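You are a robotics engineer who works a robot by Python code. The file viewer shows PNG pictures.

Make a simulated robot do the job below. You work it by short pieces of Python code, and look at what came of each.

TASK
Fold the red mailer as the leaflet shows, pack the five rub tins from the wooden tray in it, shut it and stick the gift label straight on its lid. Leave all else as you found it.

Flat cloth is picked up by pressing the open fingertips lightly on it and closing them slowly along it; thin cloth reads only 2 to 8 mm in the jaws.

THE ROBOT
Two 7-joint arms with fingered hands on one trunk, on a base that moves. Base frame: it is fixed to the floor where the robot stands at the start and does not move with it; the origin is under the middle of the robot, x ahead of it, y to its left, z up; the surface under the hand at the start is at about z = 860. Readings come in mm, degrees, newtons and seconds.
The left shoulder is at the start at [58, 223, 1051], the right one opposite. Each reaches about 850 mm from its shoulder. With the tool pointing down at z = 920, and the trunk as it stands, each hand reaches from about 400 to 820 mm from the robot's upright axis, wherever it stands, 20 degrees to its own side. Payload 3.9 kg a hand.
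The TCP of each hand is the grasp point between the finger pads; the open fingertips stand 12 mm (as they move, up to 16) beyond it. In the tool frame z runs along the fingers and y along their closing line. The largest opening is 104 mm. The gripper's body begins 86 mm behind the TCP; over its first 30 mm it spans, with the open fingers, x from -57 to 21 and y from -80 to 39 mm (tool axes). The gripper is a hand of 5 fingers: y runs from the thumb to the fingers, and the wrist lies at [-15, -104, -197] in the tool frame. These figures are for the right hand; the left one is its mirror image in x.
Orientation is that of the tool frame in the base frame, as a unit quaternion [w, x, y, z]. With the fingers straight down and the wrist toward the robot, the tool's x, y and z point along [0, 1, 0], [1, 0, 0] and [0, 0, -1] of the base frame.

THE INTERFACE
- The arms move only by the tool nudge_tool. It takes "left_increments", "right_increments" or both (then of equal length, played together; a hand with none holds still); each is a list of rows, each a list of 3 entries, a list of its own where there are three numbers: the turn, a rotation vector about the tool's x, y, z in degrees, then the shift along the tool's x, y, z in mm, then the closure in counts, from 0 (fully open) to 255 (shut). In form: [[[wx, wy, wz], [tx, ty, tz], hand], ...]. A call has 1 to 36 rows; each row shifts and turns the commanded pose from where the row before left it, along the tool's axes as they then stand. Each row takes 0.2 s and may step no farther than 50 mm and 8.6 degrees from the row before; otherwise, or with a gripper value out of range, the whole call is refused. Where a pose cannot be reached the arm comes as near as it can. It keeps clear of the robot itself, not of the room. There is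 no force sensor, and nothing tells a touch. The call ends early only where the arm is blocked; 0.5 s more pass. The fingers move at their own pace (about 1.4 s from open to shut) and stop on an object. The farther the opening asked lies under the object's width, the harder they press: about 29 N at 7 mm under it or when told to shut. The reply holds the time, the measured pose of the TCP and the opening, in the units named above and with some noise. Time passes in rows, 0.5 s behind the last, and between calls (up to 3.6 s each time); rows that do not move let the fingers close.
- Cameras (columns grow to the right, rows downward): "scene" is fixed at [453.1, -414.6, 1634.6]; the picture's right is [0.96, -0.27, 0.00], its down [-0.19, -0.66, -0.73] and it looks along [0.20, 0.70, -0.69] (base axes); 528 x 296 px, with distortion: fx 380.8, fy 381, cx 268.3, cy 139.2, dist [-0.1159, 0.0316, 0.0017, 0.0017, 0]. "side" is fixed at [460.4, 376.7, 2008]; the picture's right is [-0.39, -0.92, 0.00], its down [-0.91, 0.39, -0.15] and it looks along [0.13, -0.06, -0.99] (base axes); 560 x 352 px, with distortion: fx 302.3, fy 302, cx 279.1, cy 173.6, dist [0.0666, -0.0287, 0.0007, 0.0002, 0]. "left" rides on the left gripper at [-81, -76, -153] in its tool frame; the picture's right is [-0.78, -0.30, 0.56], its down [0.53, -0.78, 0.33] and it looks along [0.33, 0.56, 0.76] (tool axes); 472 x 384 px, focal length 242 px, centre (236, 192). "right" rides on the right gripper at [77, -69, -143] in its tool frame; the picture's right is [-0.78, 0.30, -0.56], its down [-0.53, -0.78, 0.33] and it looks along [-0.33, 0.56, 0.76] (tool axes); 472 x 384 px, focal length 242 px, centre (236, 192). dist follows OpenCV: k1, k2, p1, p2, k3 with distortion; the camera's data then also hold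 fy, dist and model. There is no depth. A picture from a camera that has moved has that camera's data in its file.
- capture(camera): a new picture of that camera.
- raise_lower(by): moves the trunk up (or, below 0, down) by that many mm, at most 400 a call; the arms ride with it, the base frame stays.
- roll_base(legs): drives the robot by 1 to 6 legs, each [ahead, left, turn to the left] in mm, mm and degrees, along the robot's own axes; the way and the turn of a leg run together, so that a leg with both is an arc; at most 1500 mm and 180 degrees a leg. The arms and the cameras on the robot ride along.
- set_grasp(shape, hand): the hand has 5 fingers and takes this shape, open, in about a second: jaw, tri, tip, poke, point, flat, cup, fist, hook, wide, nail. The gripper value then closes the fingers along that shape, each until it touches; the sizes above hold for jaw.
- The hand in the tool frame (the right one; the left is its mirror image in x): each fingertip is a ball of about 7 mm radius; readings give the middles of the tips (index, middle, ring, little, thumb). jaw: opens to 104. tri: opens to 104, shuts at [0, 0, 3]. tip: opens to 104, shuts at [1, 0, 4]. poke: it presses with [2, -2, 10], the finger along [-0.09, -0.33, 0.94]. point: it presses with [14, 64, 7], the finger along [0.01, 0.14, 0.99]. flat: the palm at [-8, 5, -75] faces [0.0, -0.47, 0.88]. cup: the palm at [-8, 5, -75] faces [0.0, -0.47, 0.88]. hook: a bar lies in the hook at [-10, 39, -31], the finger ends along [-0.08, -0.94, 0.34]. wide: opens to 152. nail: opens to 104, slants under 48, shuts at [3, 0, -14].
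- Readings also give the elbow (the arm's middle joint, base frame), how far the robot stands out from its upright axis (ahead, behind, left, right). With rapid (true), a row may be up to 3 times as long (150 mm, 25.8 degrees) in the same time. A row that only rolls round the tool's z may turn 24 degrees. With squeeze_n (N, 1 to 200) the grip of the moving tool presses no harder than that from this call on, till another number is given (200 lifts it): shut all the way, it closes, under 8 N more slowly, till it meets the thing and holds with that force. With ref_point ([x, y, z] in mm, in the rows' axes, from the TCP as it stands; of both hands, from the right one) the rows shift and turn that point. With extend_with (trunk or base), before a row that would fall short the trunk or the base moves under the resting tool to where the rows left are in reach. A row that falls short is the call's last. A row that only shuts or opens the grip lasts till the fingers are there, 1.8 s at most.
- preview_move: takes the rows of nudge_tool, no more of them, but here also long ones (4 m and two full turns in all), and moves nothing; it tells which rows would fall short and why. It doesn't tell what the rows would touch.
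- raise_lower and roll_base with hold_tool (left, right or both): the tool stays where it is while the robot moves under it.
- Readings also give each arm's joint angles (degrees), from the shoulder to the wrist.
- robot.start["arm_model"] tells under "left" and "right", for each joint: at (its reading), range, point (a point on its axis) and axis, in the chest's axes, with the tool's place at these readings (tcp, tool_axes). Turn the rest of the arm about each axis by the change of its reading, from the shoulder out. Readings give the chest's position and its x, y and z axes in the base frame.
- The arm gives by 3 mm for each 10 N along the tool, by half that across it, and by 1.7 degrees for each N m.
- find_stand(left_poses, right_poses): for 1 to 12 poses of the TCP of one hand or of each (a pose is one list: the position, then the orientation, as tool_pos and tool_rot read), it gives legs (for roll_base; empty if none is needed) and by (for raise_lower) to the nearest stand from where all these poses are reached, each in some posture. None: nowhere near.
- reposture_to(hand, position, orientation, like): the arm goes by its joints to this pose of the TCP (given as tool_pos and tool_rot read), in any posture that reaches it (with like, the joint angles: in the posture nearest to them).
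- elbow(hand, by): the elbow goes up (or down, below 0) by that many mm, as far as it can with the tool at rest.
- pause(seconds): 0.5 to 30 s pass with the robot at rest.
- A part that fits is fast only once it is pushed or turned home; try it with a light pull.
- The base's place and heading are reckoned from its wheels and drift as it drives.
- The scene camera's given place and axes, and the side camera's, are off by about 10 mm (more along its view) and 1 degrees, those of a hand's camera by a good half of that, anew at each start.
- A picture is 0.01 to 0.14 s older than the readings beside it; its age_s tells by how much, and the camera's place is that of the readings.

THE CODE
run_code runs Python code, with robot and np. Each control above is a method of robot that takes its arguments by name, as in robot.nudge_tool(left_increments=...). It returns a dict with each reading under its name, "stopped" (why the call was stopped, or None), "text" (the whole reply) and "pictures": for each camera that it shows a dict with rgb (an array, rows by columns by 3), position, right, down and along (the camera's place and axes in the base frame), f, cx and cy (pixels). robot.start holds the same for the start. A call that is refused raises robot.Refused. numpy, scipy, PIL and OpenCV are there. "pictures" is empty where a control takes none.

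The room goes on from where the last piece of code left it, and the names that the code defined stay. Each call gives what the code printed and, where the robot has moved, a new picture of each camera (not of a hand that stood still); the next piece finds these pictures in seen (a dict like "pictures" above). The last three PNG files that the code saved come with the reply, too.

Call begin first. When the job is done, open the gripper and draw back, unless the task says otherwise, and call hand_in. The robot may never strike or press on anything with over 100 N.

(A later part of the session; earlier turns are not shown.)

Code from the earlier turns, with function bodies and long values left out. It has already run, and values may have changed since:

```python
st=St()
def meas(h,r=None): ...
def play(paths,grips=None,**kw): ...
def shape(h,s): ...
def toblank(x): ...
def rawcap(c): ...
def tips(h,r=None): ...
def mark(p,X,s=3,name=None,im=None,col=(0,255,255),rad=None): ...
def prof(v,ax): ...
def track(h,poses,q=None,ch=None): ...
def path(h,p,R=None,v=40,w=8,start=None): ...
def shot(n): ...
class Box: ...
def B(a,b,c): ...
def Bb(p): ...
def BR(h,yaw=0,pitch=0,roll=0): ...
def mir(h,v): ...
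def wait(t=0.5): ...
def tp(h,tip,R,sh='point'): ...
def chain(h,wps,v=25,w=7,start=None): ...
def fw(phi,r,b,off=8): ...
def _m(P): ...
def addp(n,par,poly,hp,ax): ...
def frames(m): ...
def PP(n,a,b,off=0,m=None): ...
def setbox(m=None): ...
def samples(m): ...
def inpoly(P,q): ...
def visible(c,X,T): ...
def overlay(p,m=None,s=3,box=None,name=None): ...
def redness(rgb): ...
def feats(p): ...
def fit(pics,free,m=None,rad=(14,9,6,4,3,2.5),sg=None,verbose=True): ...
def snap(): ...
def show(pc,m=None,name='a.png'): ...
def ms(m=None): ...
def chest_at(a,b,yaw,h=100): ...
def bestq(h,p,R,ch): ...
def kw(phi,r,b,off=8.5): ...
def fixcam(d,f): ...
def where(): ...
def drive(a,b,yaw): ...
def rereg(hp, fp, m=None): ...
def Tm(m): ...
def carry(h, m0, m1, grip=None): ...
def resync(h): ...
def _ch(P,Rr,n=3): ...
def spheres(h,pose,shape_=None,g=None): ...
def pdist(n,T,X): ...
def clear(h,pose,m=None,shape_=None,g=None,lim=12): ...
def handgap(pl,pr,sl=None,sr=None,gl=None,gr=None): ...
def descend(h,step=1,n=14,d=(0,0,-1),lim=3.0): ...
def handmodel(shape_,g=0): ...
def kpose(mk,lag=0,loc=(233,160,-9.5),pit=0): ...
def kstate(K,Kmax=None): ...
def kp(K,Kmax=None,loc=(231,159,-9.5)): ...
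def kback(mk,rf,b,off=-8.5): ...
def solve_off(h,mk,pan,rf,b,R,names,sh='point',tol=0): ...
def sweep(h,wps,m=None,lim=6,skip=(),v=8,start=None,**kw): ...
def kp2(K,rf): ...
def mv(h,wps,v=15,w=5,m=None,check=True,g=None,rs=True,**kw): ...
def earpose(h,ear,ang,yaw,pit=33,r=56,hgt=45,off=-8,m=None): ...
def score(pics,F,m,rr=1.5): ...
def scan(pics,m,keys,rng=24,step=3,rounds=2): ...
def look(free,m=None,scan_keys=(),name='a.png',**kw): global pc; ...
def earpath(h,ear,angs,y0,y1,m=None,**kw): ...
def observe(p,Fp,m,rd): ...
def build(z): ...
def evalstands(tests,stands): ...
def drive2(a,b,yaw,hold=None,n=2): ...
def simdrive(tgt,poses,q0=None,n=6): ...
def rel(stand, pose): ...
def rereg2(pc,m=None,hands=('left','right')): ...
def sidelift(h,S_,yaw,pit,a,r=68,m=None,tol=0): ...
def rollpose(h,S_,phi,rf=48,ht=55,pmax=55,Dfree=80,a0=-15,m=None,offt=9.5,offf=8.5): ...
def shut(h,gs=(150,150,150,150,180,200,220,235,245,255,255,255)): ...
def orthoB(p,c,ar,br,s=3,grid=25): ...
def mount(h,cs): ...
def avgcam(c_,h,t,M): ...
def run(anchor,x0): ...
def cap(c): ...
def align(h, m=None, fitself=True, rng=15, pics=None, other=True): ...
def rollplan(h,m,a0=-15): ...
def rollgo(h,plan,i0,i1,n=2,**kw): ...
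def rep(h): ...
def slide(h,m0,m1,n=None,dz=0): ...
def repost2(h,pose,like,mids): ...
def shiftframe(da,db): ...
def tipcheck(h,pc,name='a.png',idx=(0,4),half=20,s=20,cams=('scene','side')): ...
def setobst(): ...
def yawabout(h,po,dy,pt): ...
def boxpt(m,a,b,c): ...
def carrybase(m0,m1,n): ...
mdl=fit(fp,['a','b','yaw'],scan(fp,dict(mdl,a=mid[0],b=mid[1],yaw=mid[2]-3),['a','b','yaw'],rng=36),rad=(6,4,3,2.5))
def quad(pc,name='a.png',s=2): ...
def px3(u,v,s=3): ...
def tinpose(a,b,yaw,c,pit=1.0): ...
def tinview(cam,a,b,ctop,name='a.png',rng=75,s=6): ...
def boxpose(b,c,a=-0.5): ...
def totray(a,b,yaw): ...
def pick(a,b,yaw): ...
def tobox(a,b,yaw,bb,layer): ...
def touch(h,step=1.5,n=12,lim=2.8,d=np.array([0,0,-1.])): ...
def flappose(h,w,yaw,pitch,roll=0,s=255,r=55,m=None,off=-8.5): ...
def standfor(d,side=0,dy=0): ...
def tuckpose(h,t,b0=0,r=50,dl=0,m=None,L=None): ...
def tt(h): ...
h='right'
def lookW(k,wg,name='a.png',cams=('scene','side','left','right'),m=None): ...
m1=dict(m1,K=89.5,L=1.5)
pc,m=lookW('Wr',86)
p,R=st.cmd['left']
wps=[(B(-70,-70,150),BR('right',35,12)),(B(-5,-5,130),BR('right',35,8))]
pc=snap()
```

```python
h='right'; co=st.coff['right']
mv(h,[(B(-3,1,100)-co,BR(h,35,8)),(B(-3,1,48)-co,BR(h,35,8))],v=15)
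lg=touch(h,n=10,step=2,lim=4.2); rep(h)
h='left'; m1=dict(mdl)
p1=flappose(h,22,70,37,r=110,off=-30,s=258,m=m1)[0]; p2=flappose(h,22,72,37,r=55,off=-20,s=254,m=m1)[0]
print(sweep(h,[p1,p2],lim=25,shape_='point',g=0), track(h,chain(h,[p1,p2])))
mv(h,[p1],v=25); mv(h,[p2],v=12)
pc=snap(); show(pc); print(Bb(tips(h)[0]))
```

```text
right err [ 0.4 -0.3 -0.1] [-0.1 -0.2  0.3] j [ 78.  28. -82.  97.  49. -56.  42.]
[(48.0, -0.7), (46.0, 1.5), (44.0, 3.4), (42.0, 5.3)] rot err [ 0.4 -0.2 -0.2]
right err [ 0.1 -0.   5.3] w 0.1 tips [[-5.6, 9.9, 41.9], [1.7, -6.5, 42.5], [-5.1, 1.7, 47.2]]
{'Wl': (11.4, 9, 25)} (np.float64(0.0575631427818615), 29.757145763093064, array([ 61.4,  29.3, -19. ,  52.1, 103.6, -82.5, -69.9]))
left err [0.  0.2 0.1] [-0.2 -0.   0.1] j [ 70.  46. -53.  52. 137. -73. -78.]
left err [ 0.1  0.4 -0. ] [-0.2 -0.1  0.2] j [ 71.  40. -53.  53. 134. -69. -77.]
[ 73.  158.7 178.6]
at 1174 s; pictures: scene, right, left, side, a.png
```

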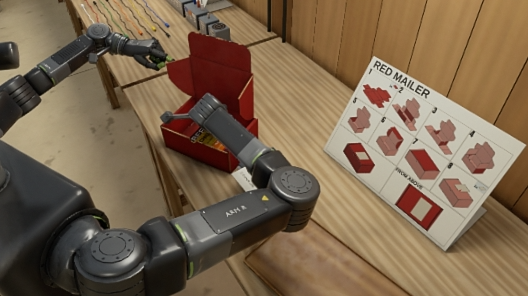

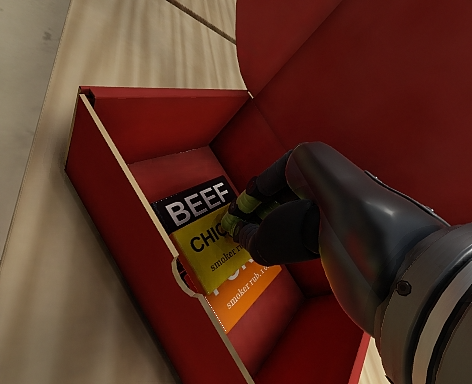

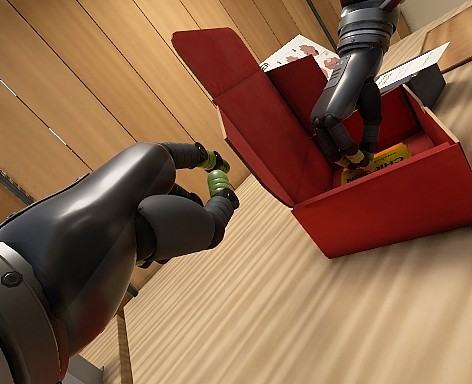

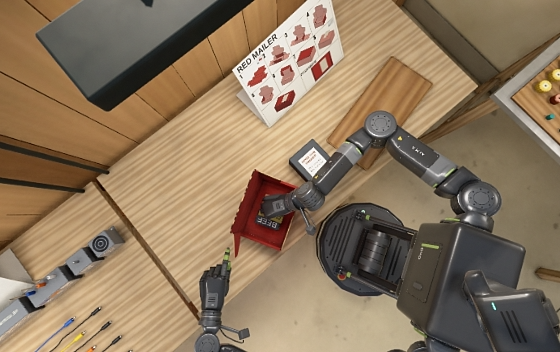

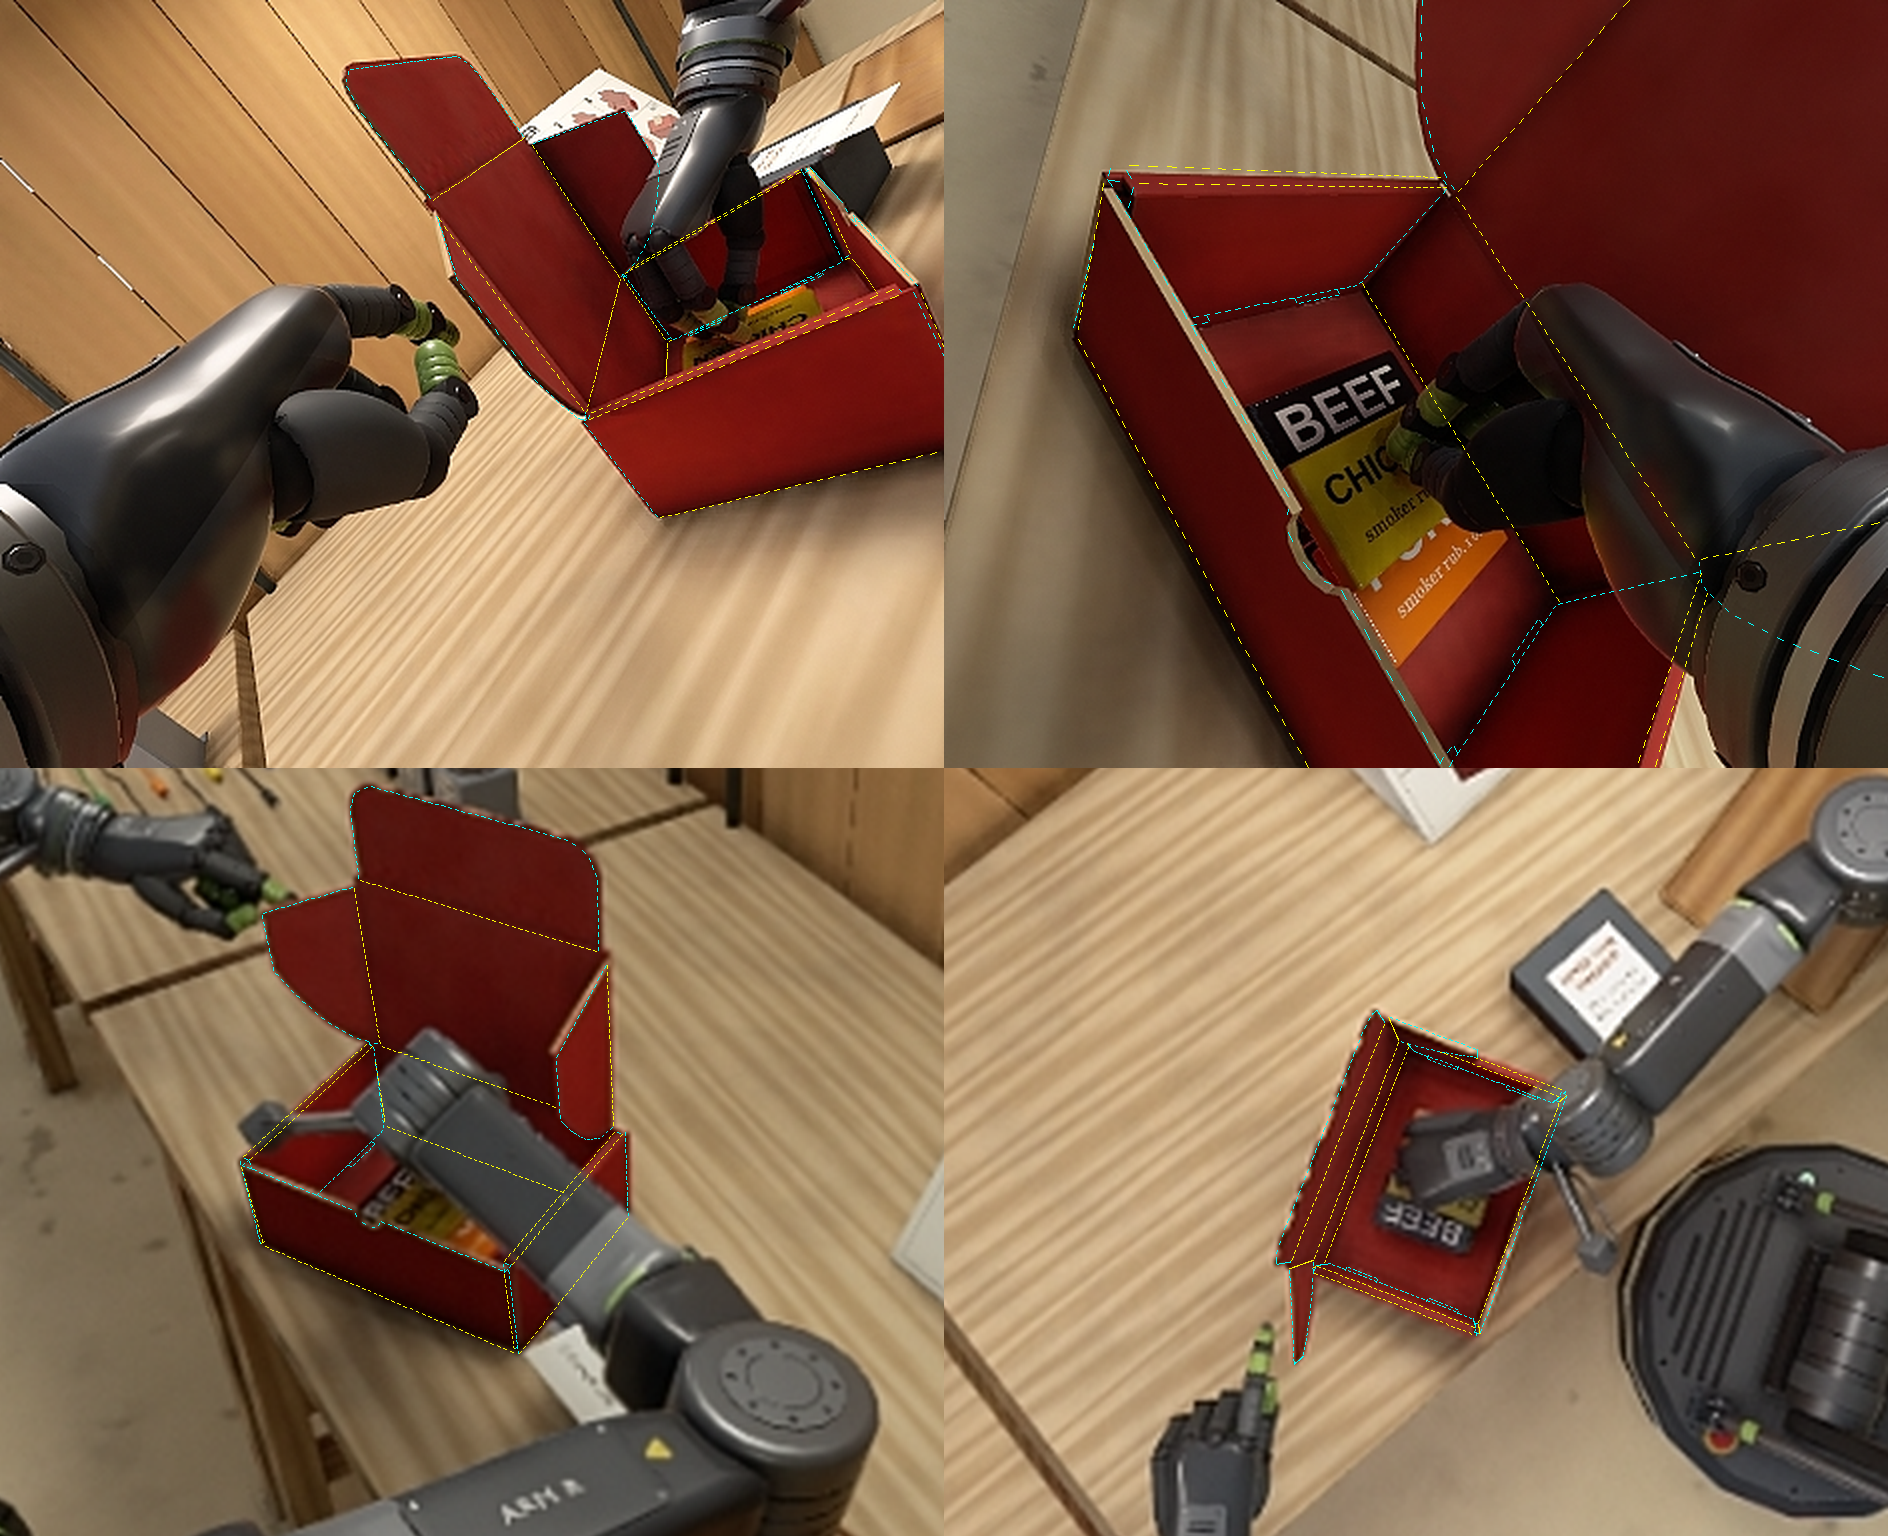

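```python
wps=[flappose(h,w,y,37,r=54,off=o,s=254,m=dict(m1,L=L_))[0] for w,y,L_,o in ((22,74,1.3,-10),(30,74,5,-9),(40,73,8.5,-8.5),(50,71,9.5,-8.5),(62,68,9.5,-8.5))]
mv(h,wps,v=6,w=3)
pc,m=lookW('Wl',58,m=dict(m1,L=9)); rep(h); print(tt(h)[0])
```

```text
left err [-0.1 -0.4 -2.1] [-0.4 -0.  -0.2] j [ 62.  52. -54.  81. 134. -52. -67.]
fit {'a': 9.3, 'b': -141.4, 'yaw': 28.9, 'K': 91.4, 'L': 9.5, 'Wr': 94.8, 'Wl': 58.3} n [421, 262, 469, 283] med 0.54
left err [-0.3 -0.2 -2.1] w 96.0 tips [[16.0, 133.3, 167.6], [5.3, 225.4, 171.7], [-1.8, 169.9, 170.3]]
[-14.4  61.7   0.1]
at 1177 s; pictures: scene, left, side, a.png
```

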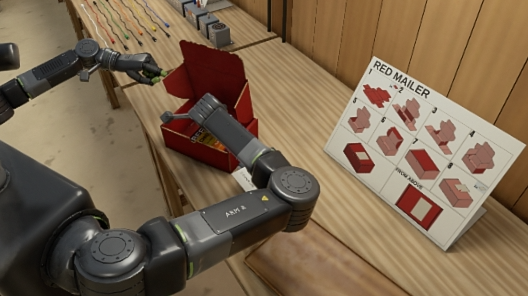

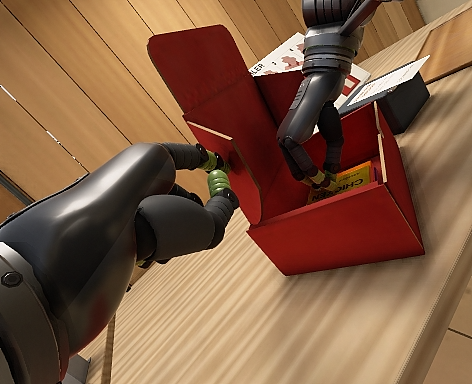

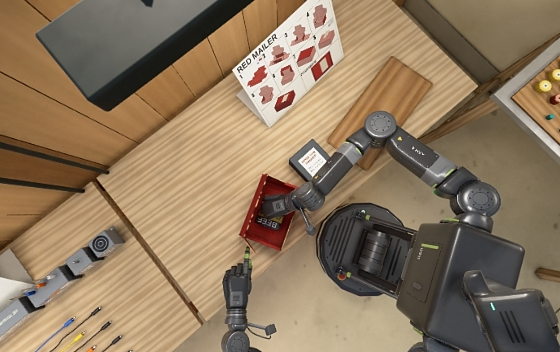

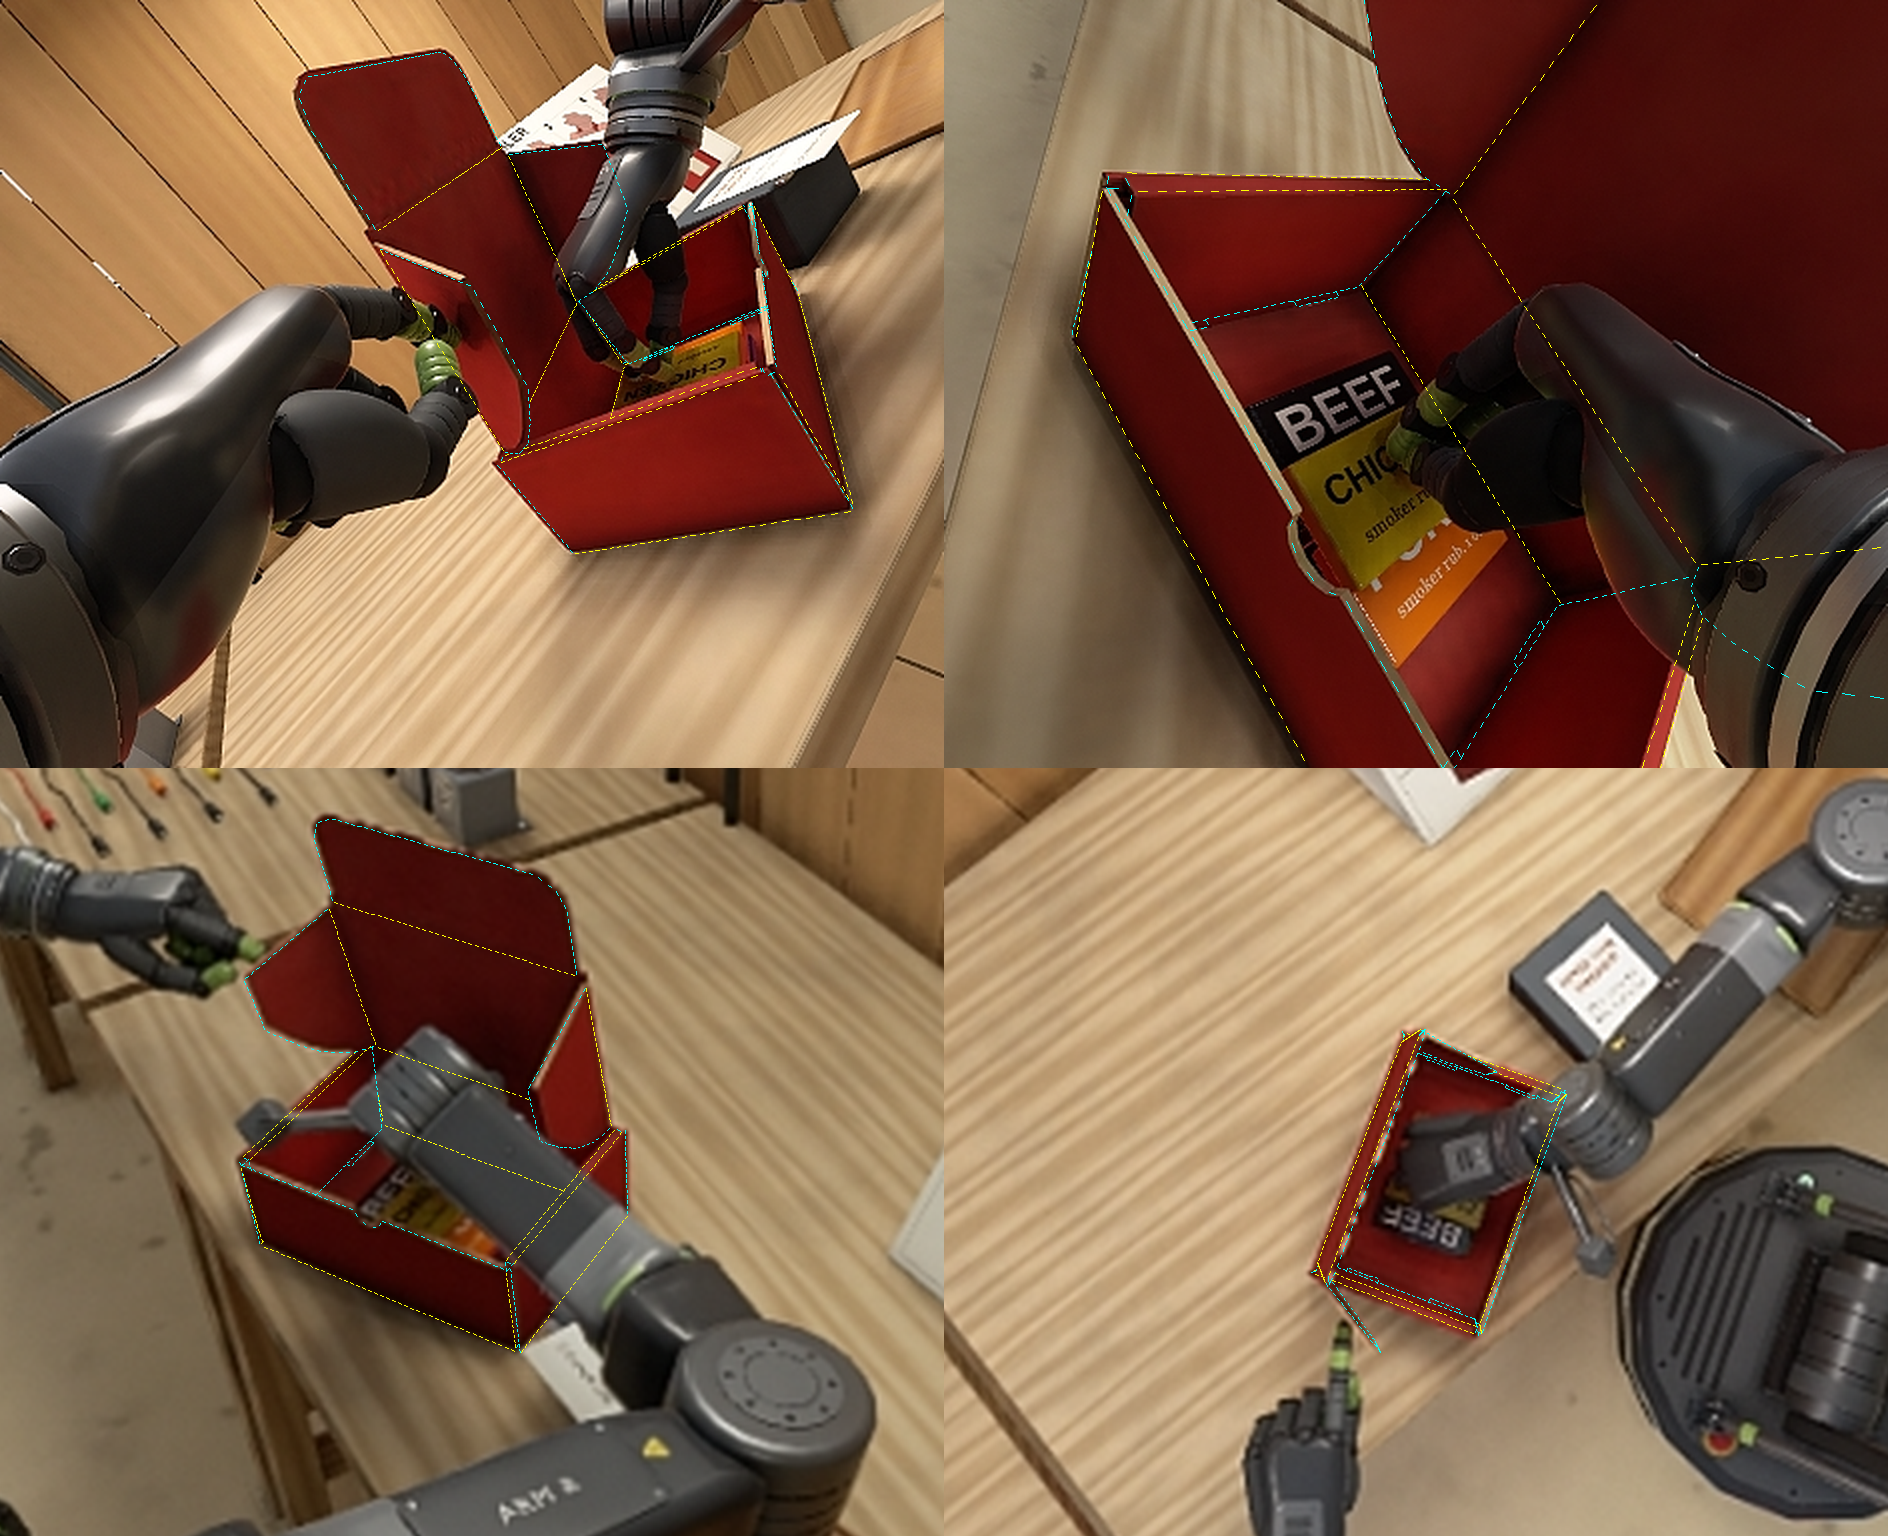

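```python
wps=[flappose(h,w,y,37,r=52,off=-8.5,s=254,m=dict(m1,L=L_))[0] for w,y,L_ in ((66,67,9.5),(76,65,8.5),(86,62,6.5),(97,58,4.5),(106,55,3.5),(115,52,2.5),(124,50,2),(131,48,1.5))]
print(handgap(wps[-1],meas('right'),'point','jaw',0,255))
mv(h,wps,v=6,w=3)
pc,m=lookW('Wl',128,'b.png',m=dict(m1,L=1)); rep(h)
wps=[flappose(h,w,y,37,r=52,off=o,s=254,m=dict(m1,L=L_))[0] for w,y,L_,o in ((122,50,1.5,-8.5),(110,53,1,-8.5),(95,56,1,-8.5),(80,58,1,-8.5),(72,58,1,-28))]
mv(h,wps,v=8,w=3)
pc,m=lookW('Wl',84)
```

```text
58.6
left err [-0.6  0.2  0.6] [-0.3 -0.2  0.1] j [ 78.  58. -82. 105.  88. -14.  -6.]
fit {'a': 10.6, 'b': -140.7, 'yaw': 28.6, 'K': 92.2, 'L': -4.0, 'Wr': 89.9, 'Wl': 133.6} n [420, 371, 379, 271] med 0.64
left err [-0.2  0.6  0.6] w 96.0 tips [[27.9, 73.3, 177.6], [-14.1, 156.1, 181.7], [-1.5, 101.5, 180.3]]
left err [ 0.1 -0.2 -0. ] [-0.1  0.   0.2] j [ 64.  58. -59.  88. 131. -38. -59.]
fit {'a': 9.4, 'b': -140.9, 'yaw': 28.7, 'K': 89.9, 'L': 0.9, 'Wr': 88.9, 'Wl': 87.5} n [424, 348, 480, 268] med 0.54
at 1184 s; pictures: scene, left, side, b.png, a.png
```

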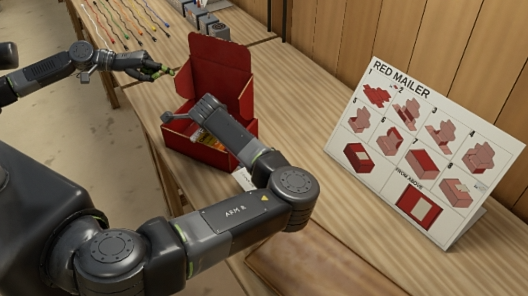

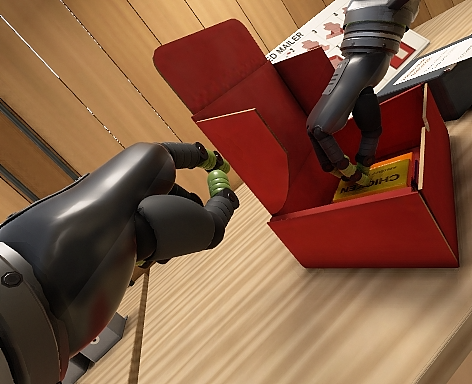

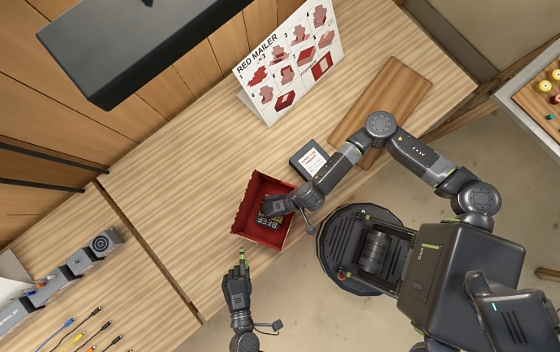

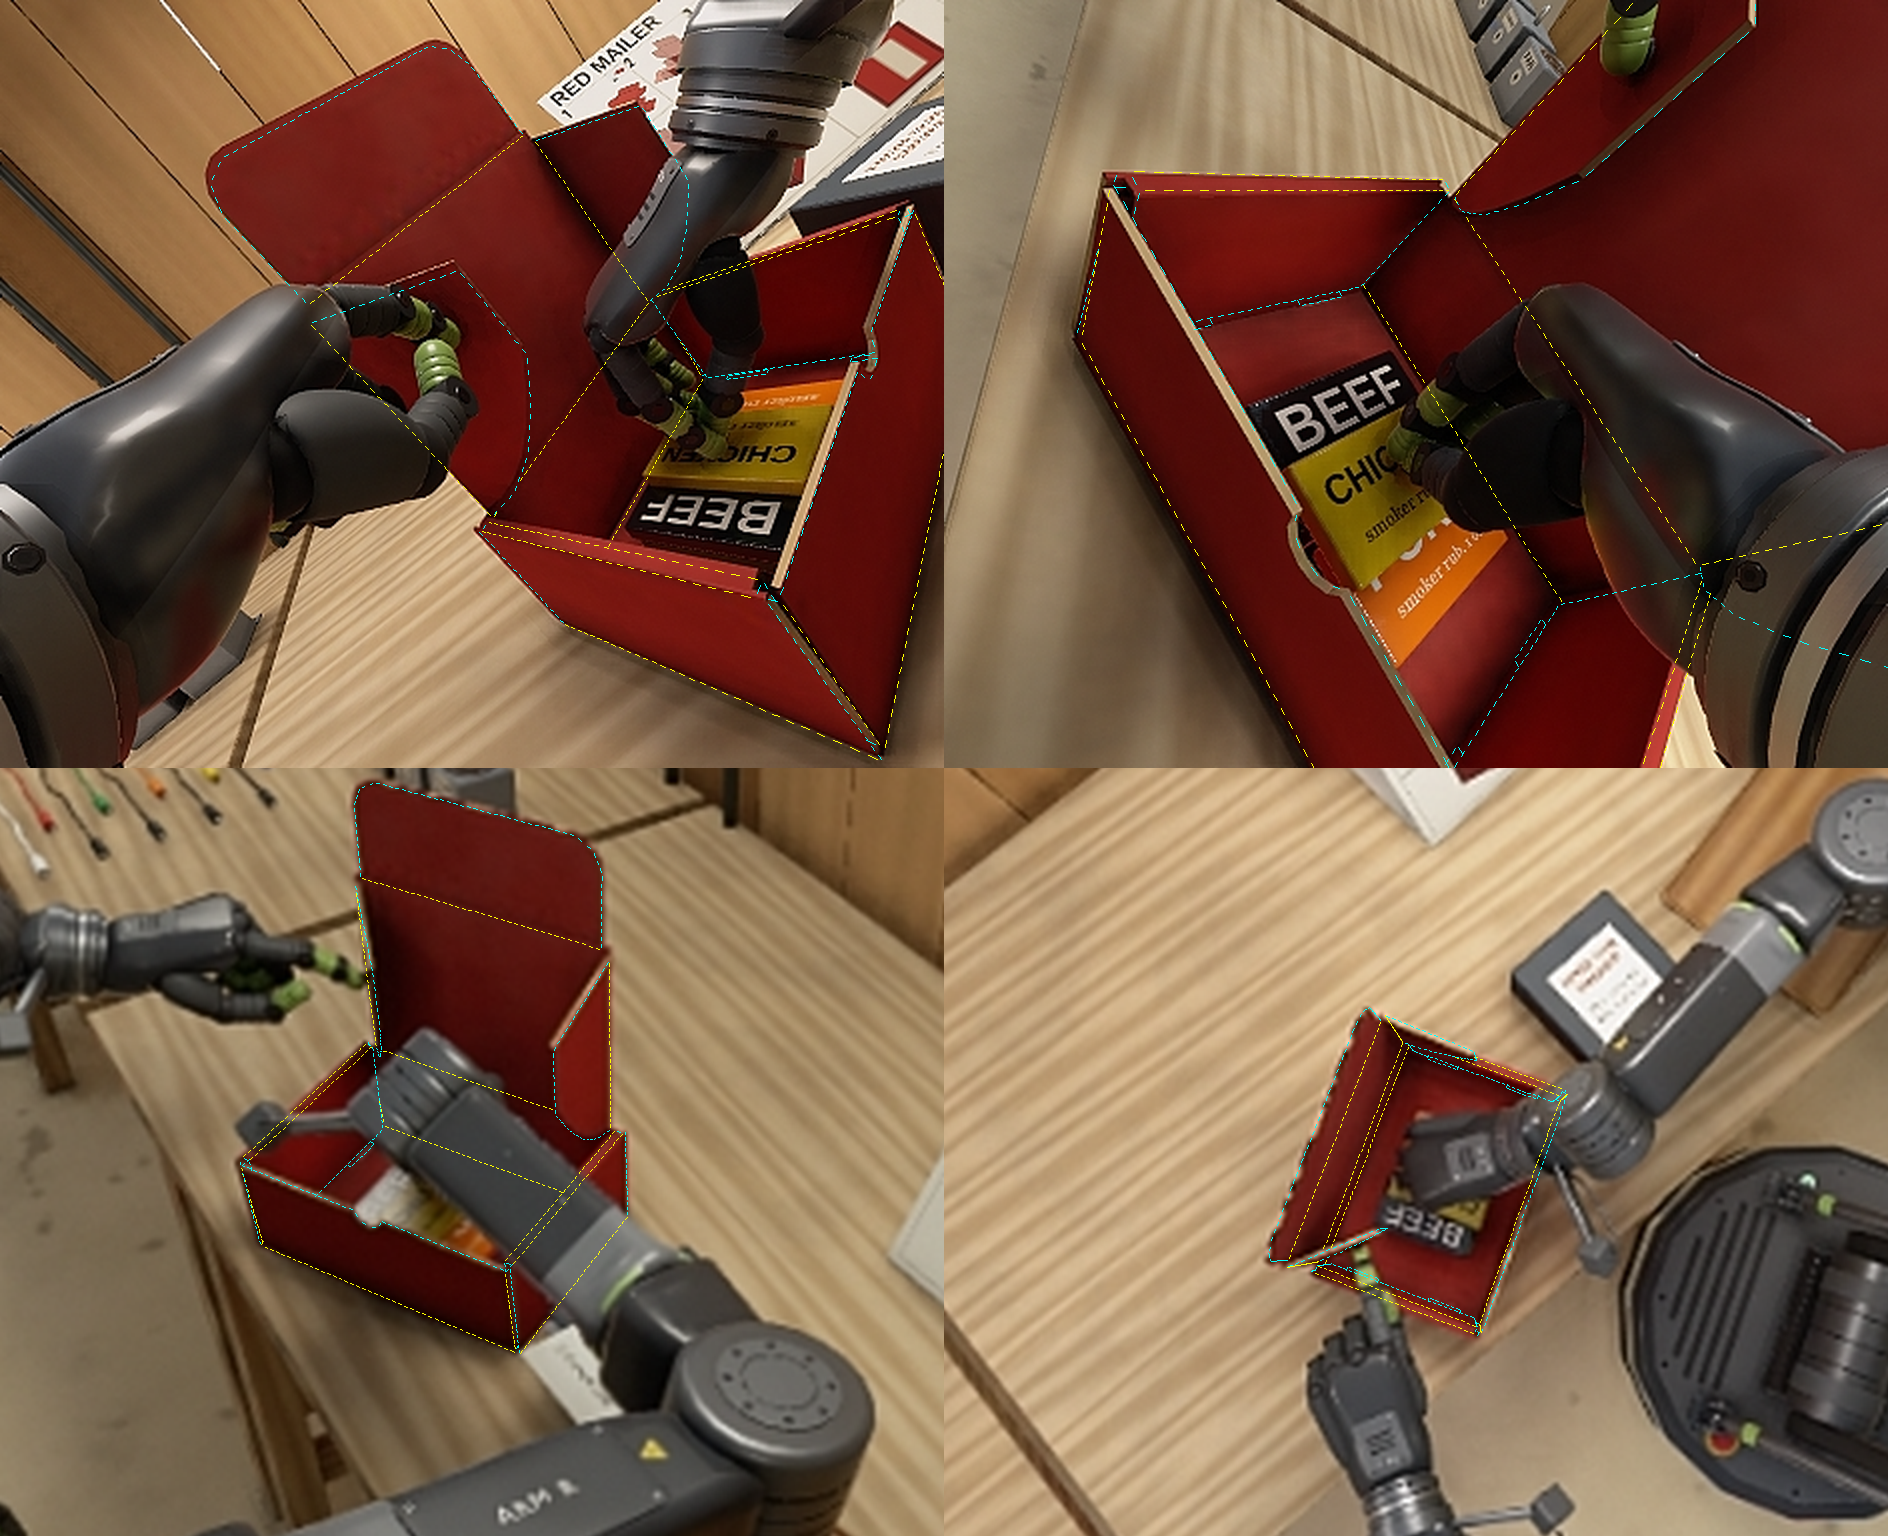

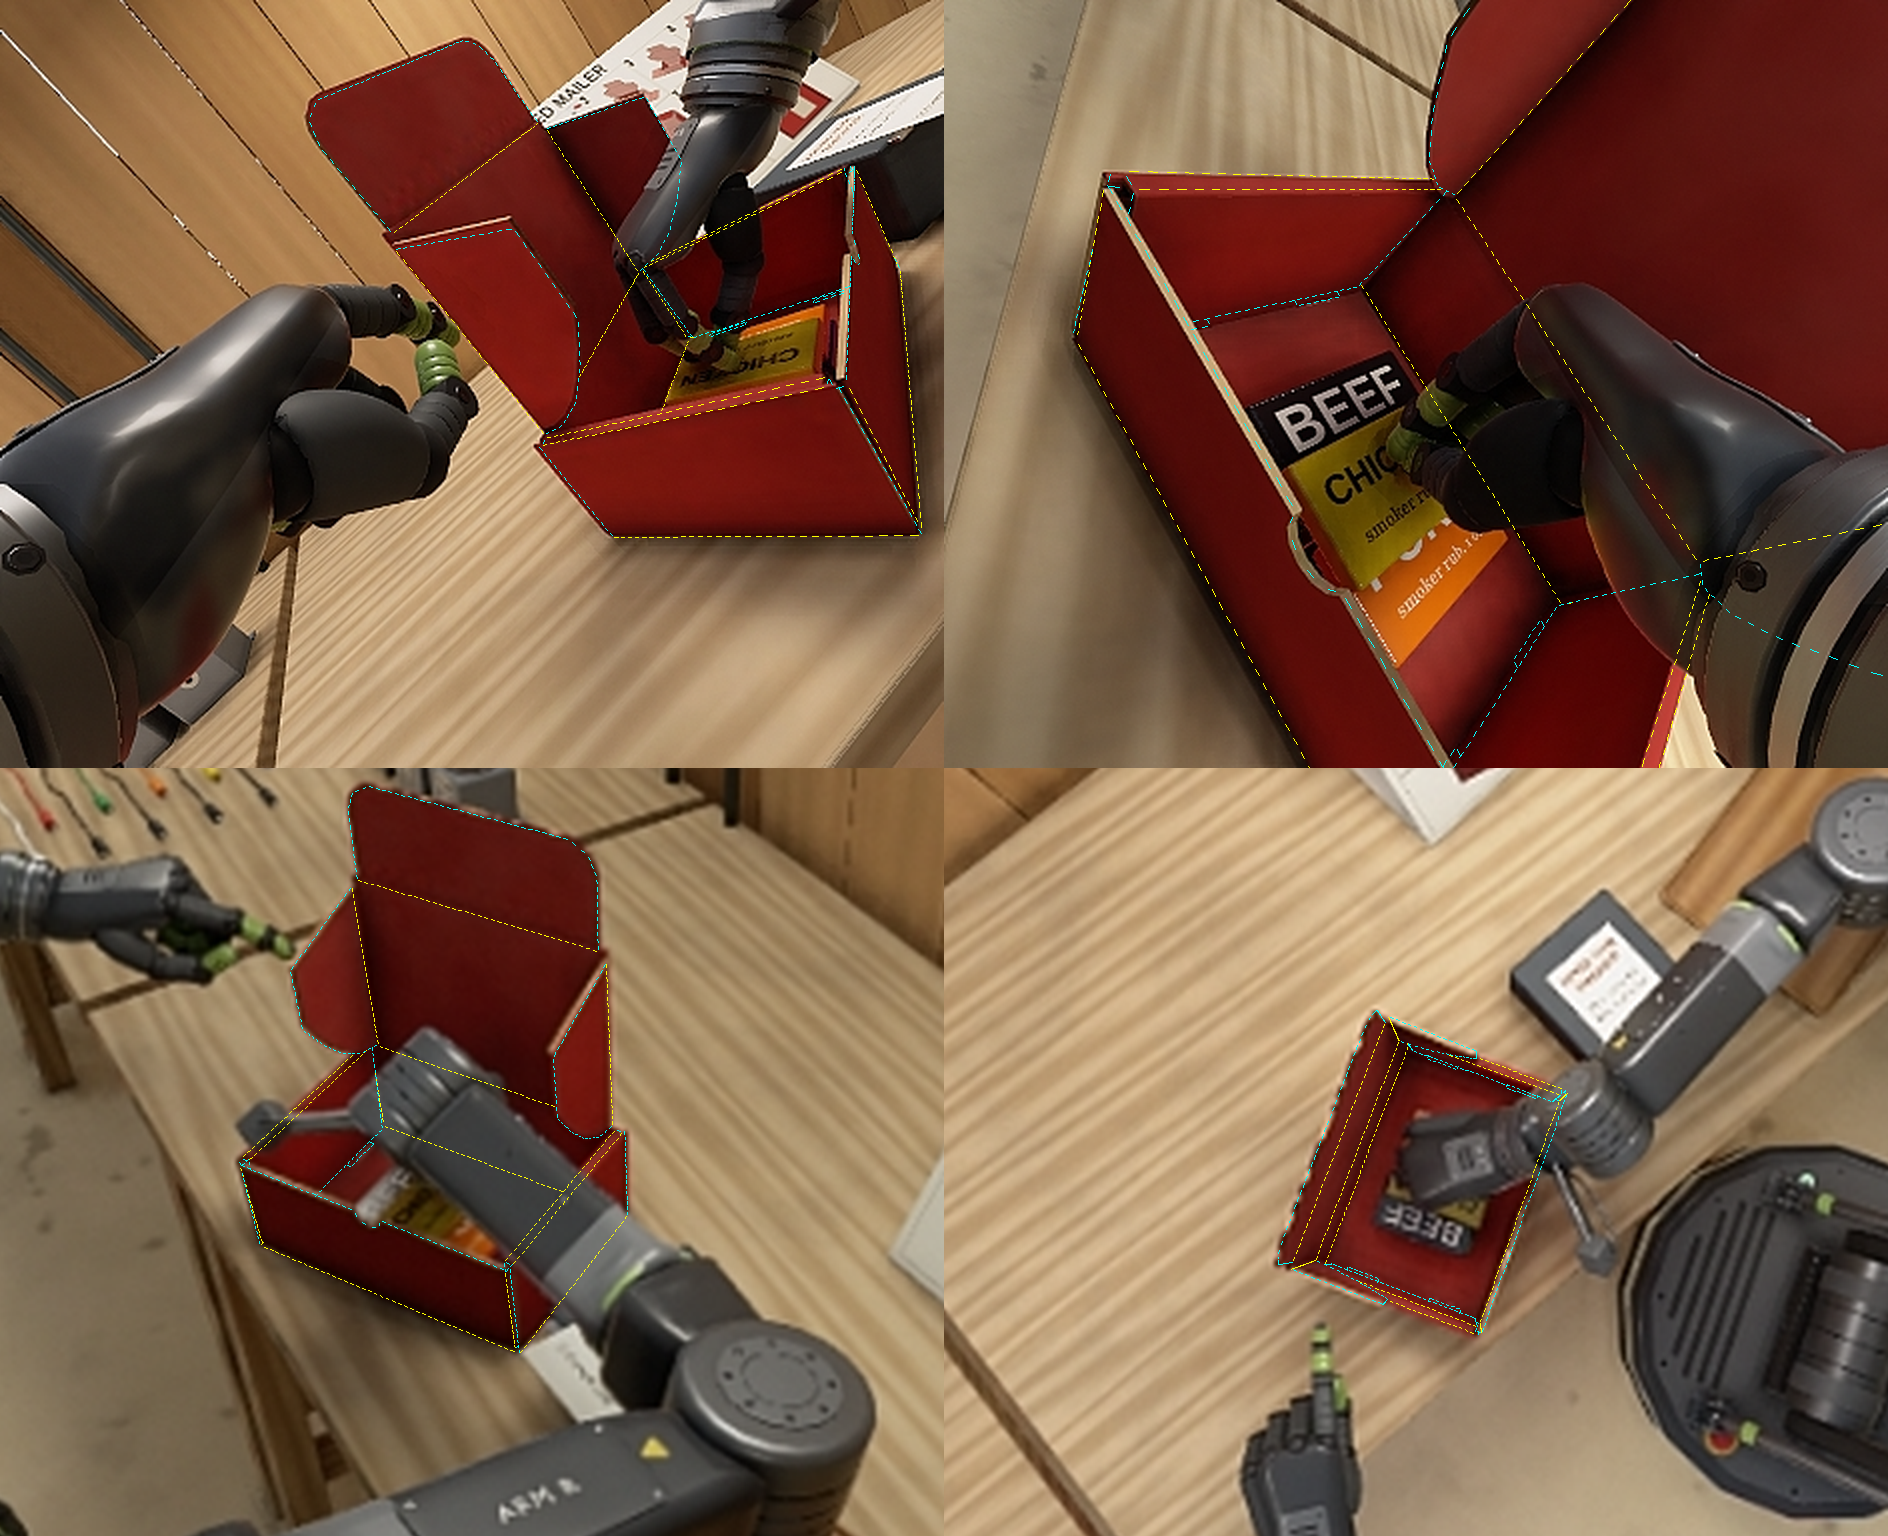

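```python
mdl.update(m); setbox()
pL=(B(-40,275,175),BR('left',70,45))
mv('left',[pL],v=20)
h='right'; p,R=st.cmd[h]
mv(h,[(p+[0,0,15],R)],v=8,rs=False)
wps=[(B(-10,-3,120),BR(h,35,8)),(B(-45,-10,200),BR(h,15,12)),(B(-20,-10,330),BR(h,0,20))]
print(sweep(h,wps,lim=25,shape_='jaw',g=255))
mv(h,wps,v=25)
play({h:[st.cmd[h]]*3},{h:140})
po=tuckpose(h,0,-10,r=100,dl=12)[0]; print(Bb(po[0]))
mv(h,[(B(60,-10,332),BR(h,0,14)),po],v=15)
mdl.update(align('right',rng=10)); setbox(); pc=snap(); show(pc); print(tt(h))
```

```text
left err [ 0.3  0.4 -0.1] [0.2 0.1 0.1] j [ 50.  64. -38.  82. 147. -63. -76.]
right err [0.3 0.5 0. ] [-0.2 -0.  -0.1] j [ 79.  28. -82.  98.  49. -57.  42.]
{}
right err [ 0.9 -0.8  0. ] [-0.4 -0.   0.1] j [105.  18. -72. 101.  49. -98.  72.]
[ 71.7 -10.  325.5]
right err [-1.2 -0.1 -0.4] [-0.1 -0.2  0.2] j [104.  11. -71.  73.  51. -88.  56.]
fit {'a': 10.1, 'b': -145.7, 'yaw': 29.5} n [283] med 0.51
fit {'a': 8.7, 'b': -140.0, 'yaw': 28.3} n [259, 229] med 0.51
fit {'a': 11.6, 'b': -141.6} n [494] med 0.76
fix [ 2.2 -5.3  0. ] coff [-1.5 -4.2  0. ]
[[  5.4  30.7   4.6]
 [-11.1  30.5   4.1]
 [-27.   31.3  -0.5]
 [-42.2  32.6 -12.2]
 [ -0.6 -30.5   2.9]]
at 1194 s; pictures: scene, right, left, side, a.png
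```

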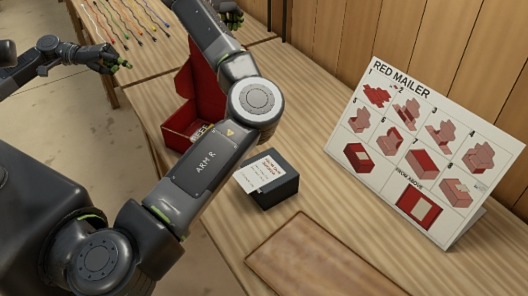

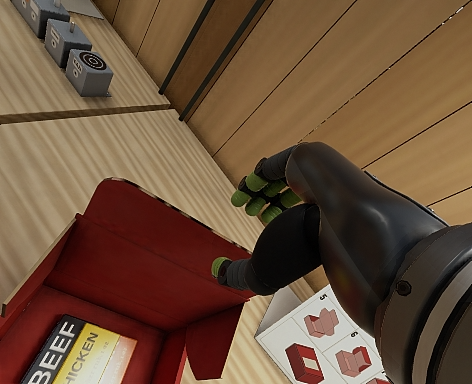

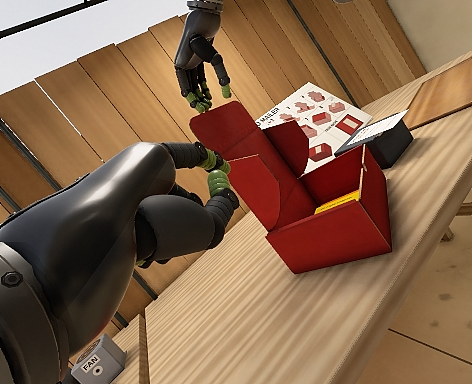

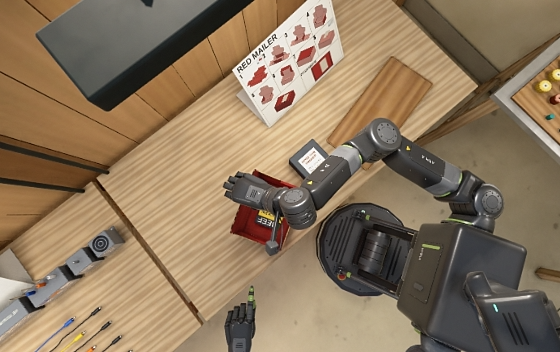

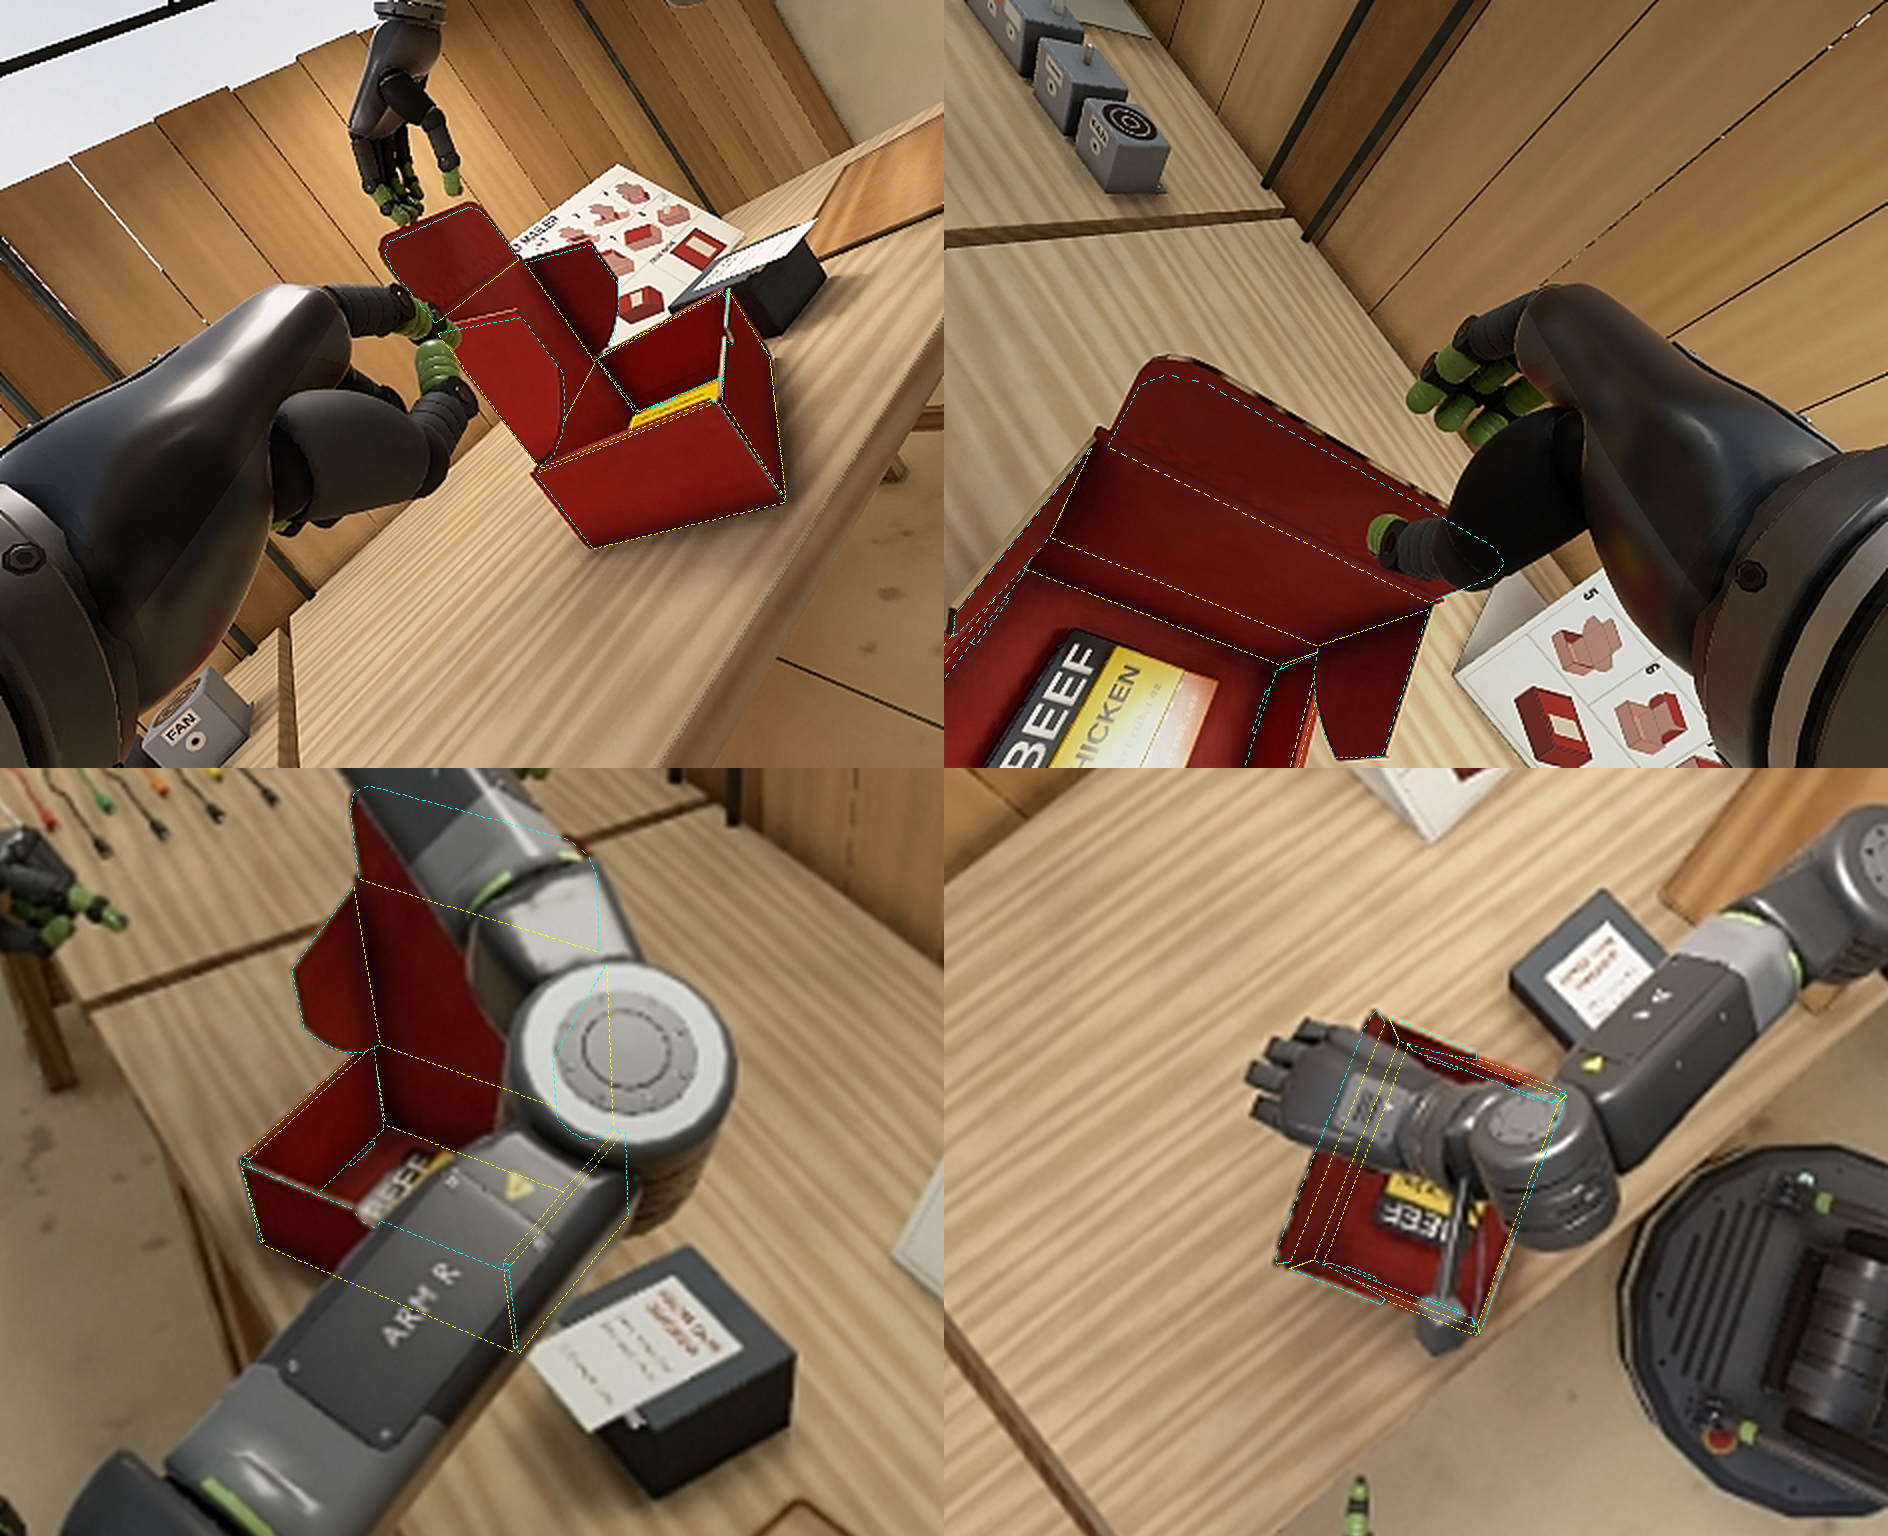

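```python
mm=fit([pc['right']],['a','b','c','yaw','L','T'],mdl,rad=(9,6,4,3,2.5)); overlay(pc['right'],mm,s=3,name='a.png')
mm2=fit([pc['left']],['a','b','c','yaw','L','T'],mdl,rad=(6,4,3,2.5)); overlay(pc['left'],mm2,s=6,box=(170,80,410,290),name='b.png')
```

```text
fit {'a': 9.7, 'b': -145.9, 'c': 1.6, 'yaw': 29.4, 'L': 0.9, 'T': -7.9} n [305] med 0.42
fit {'a': 3.9, 'b': -140.6, 'c': 5.0, 'yaw': 28.9, 'L': 1.5, 'T': -3.3} n [516] med 0.47
at 1194 s; pictures: a.png, b.png
```

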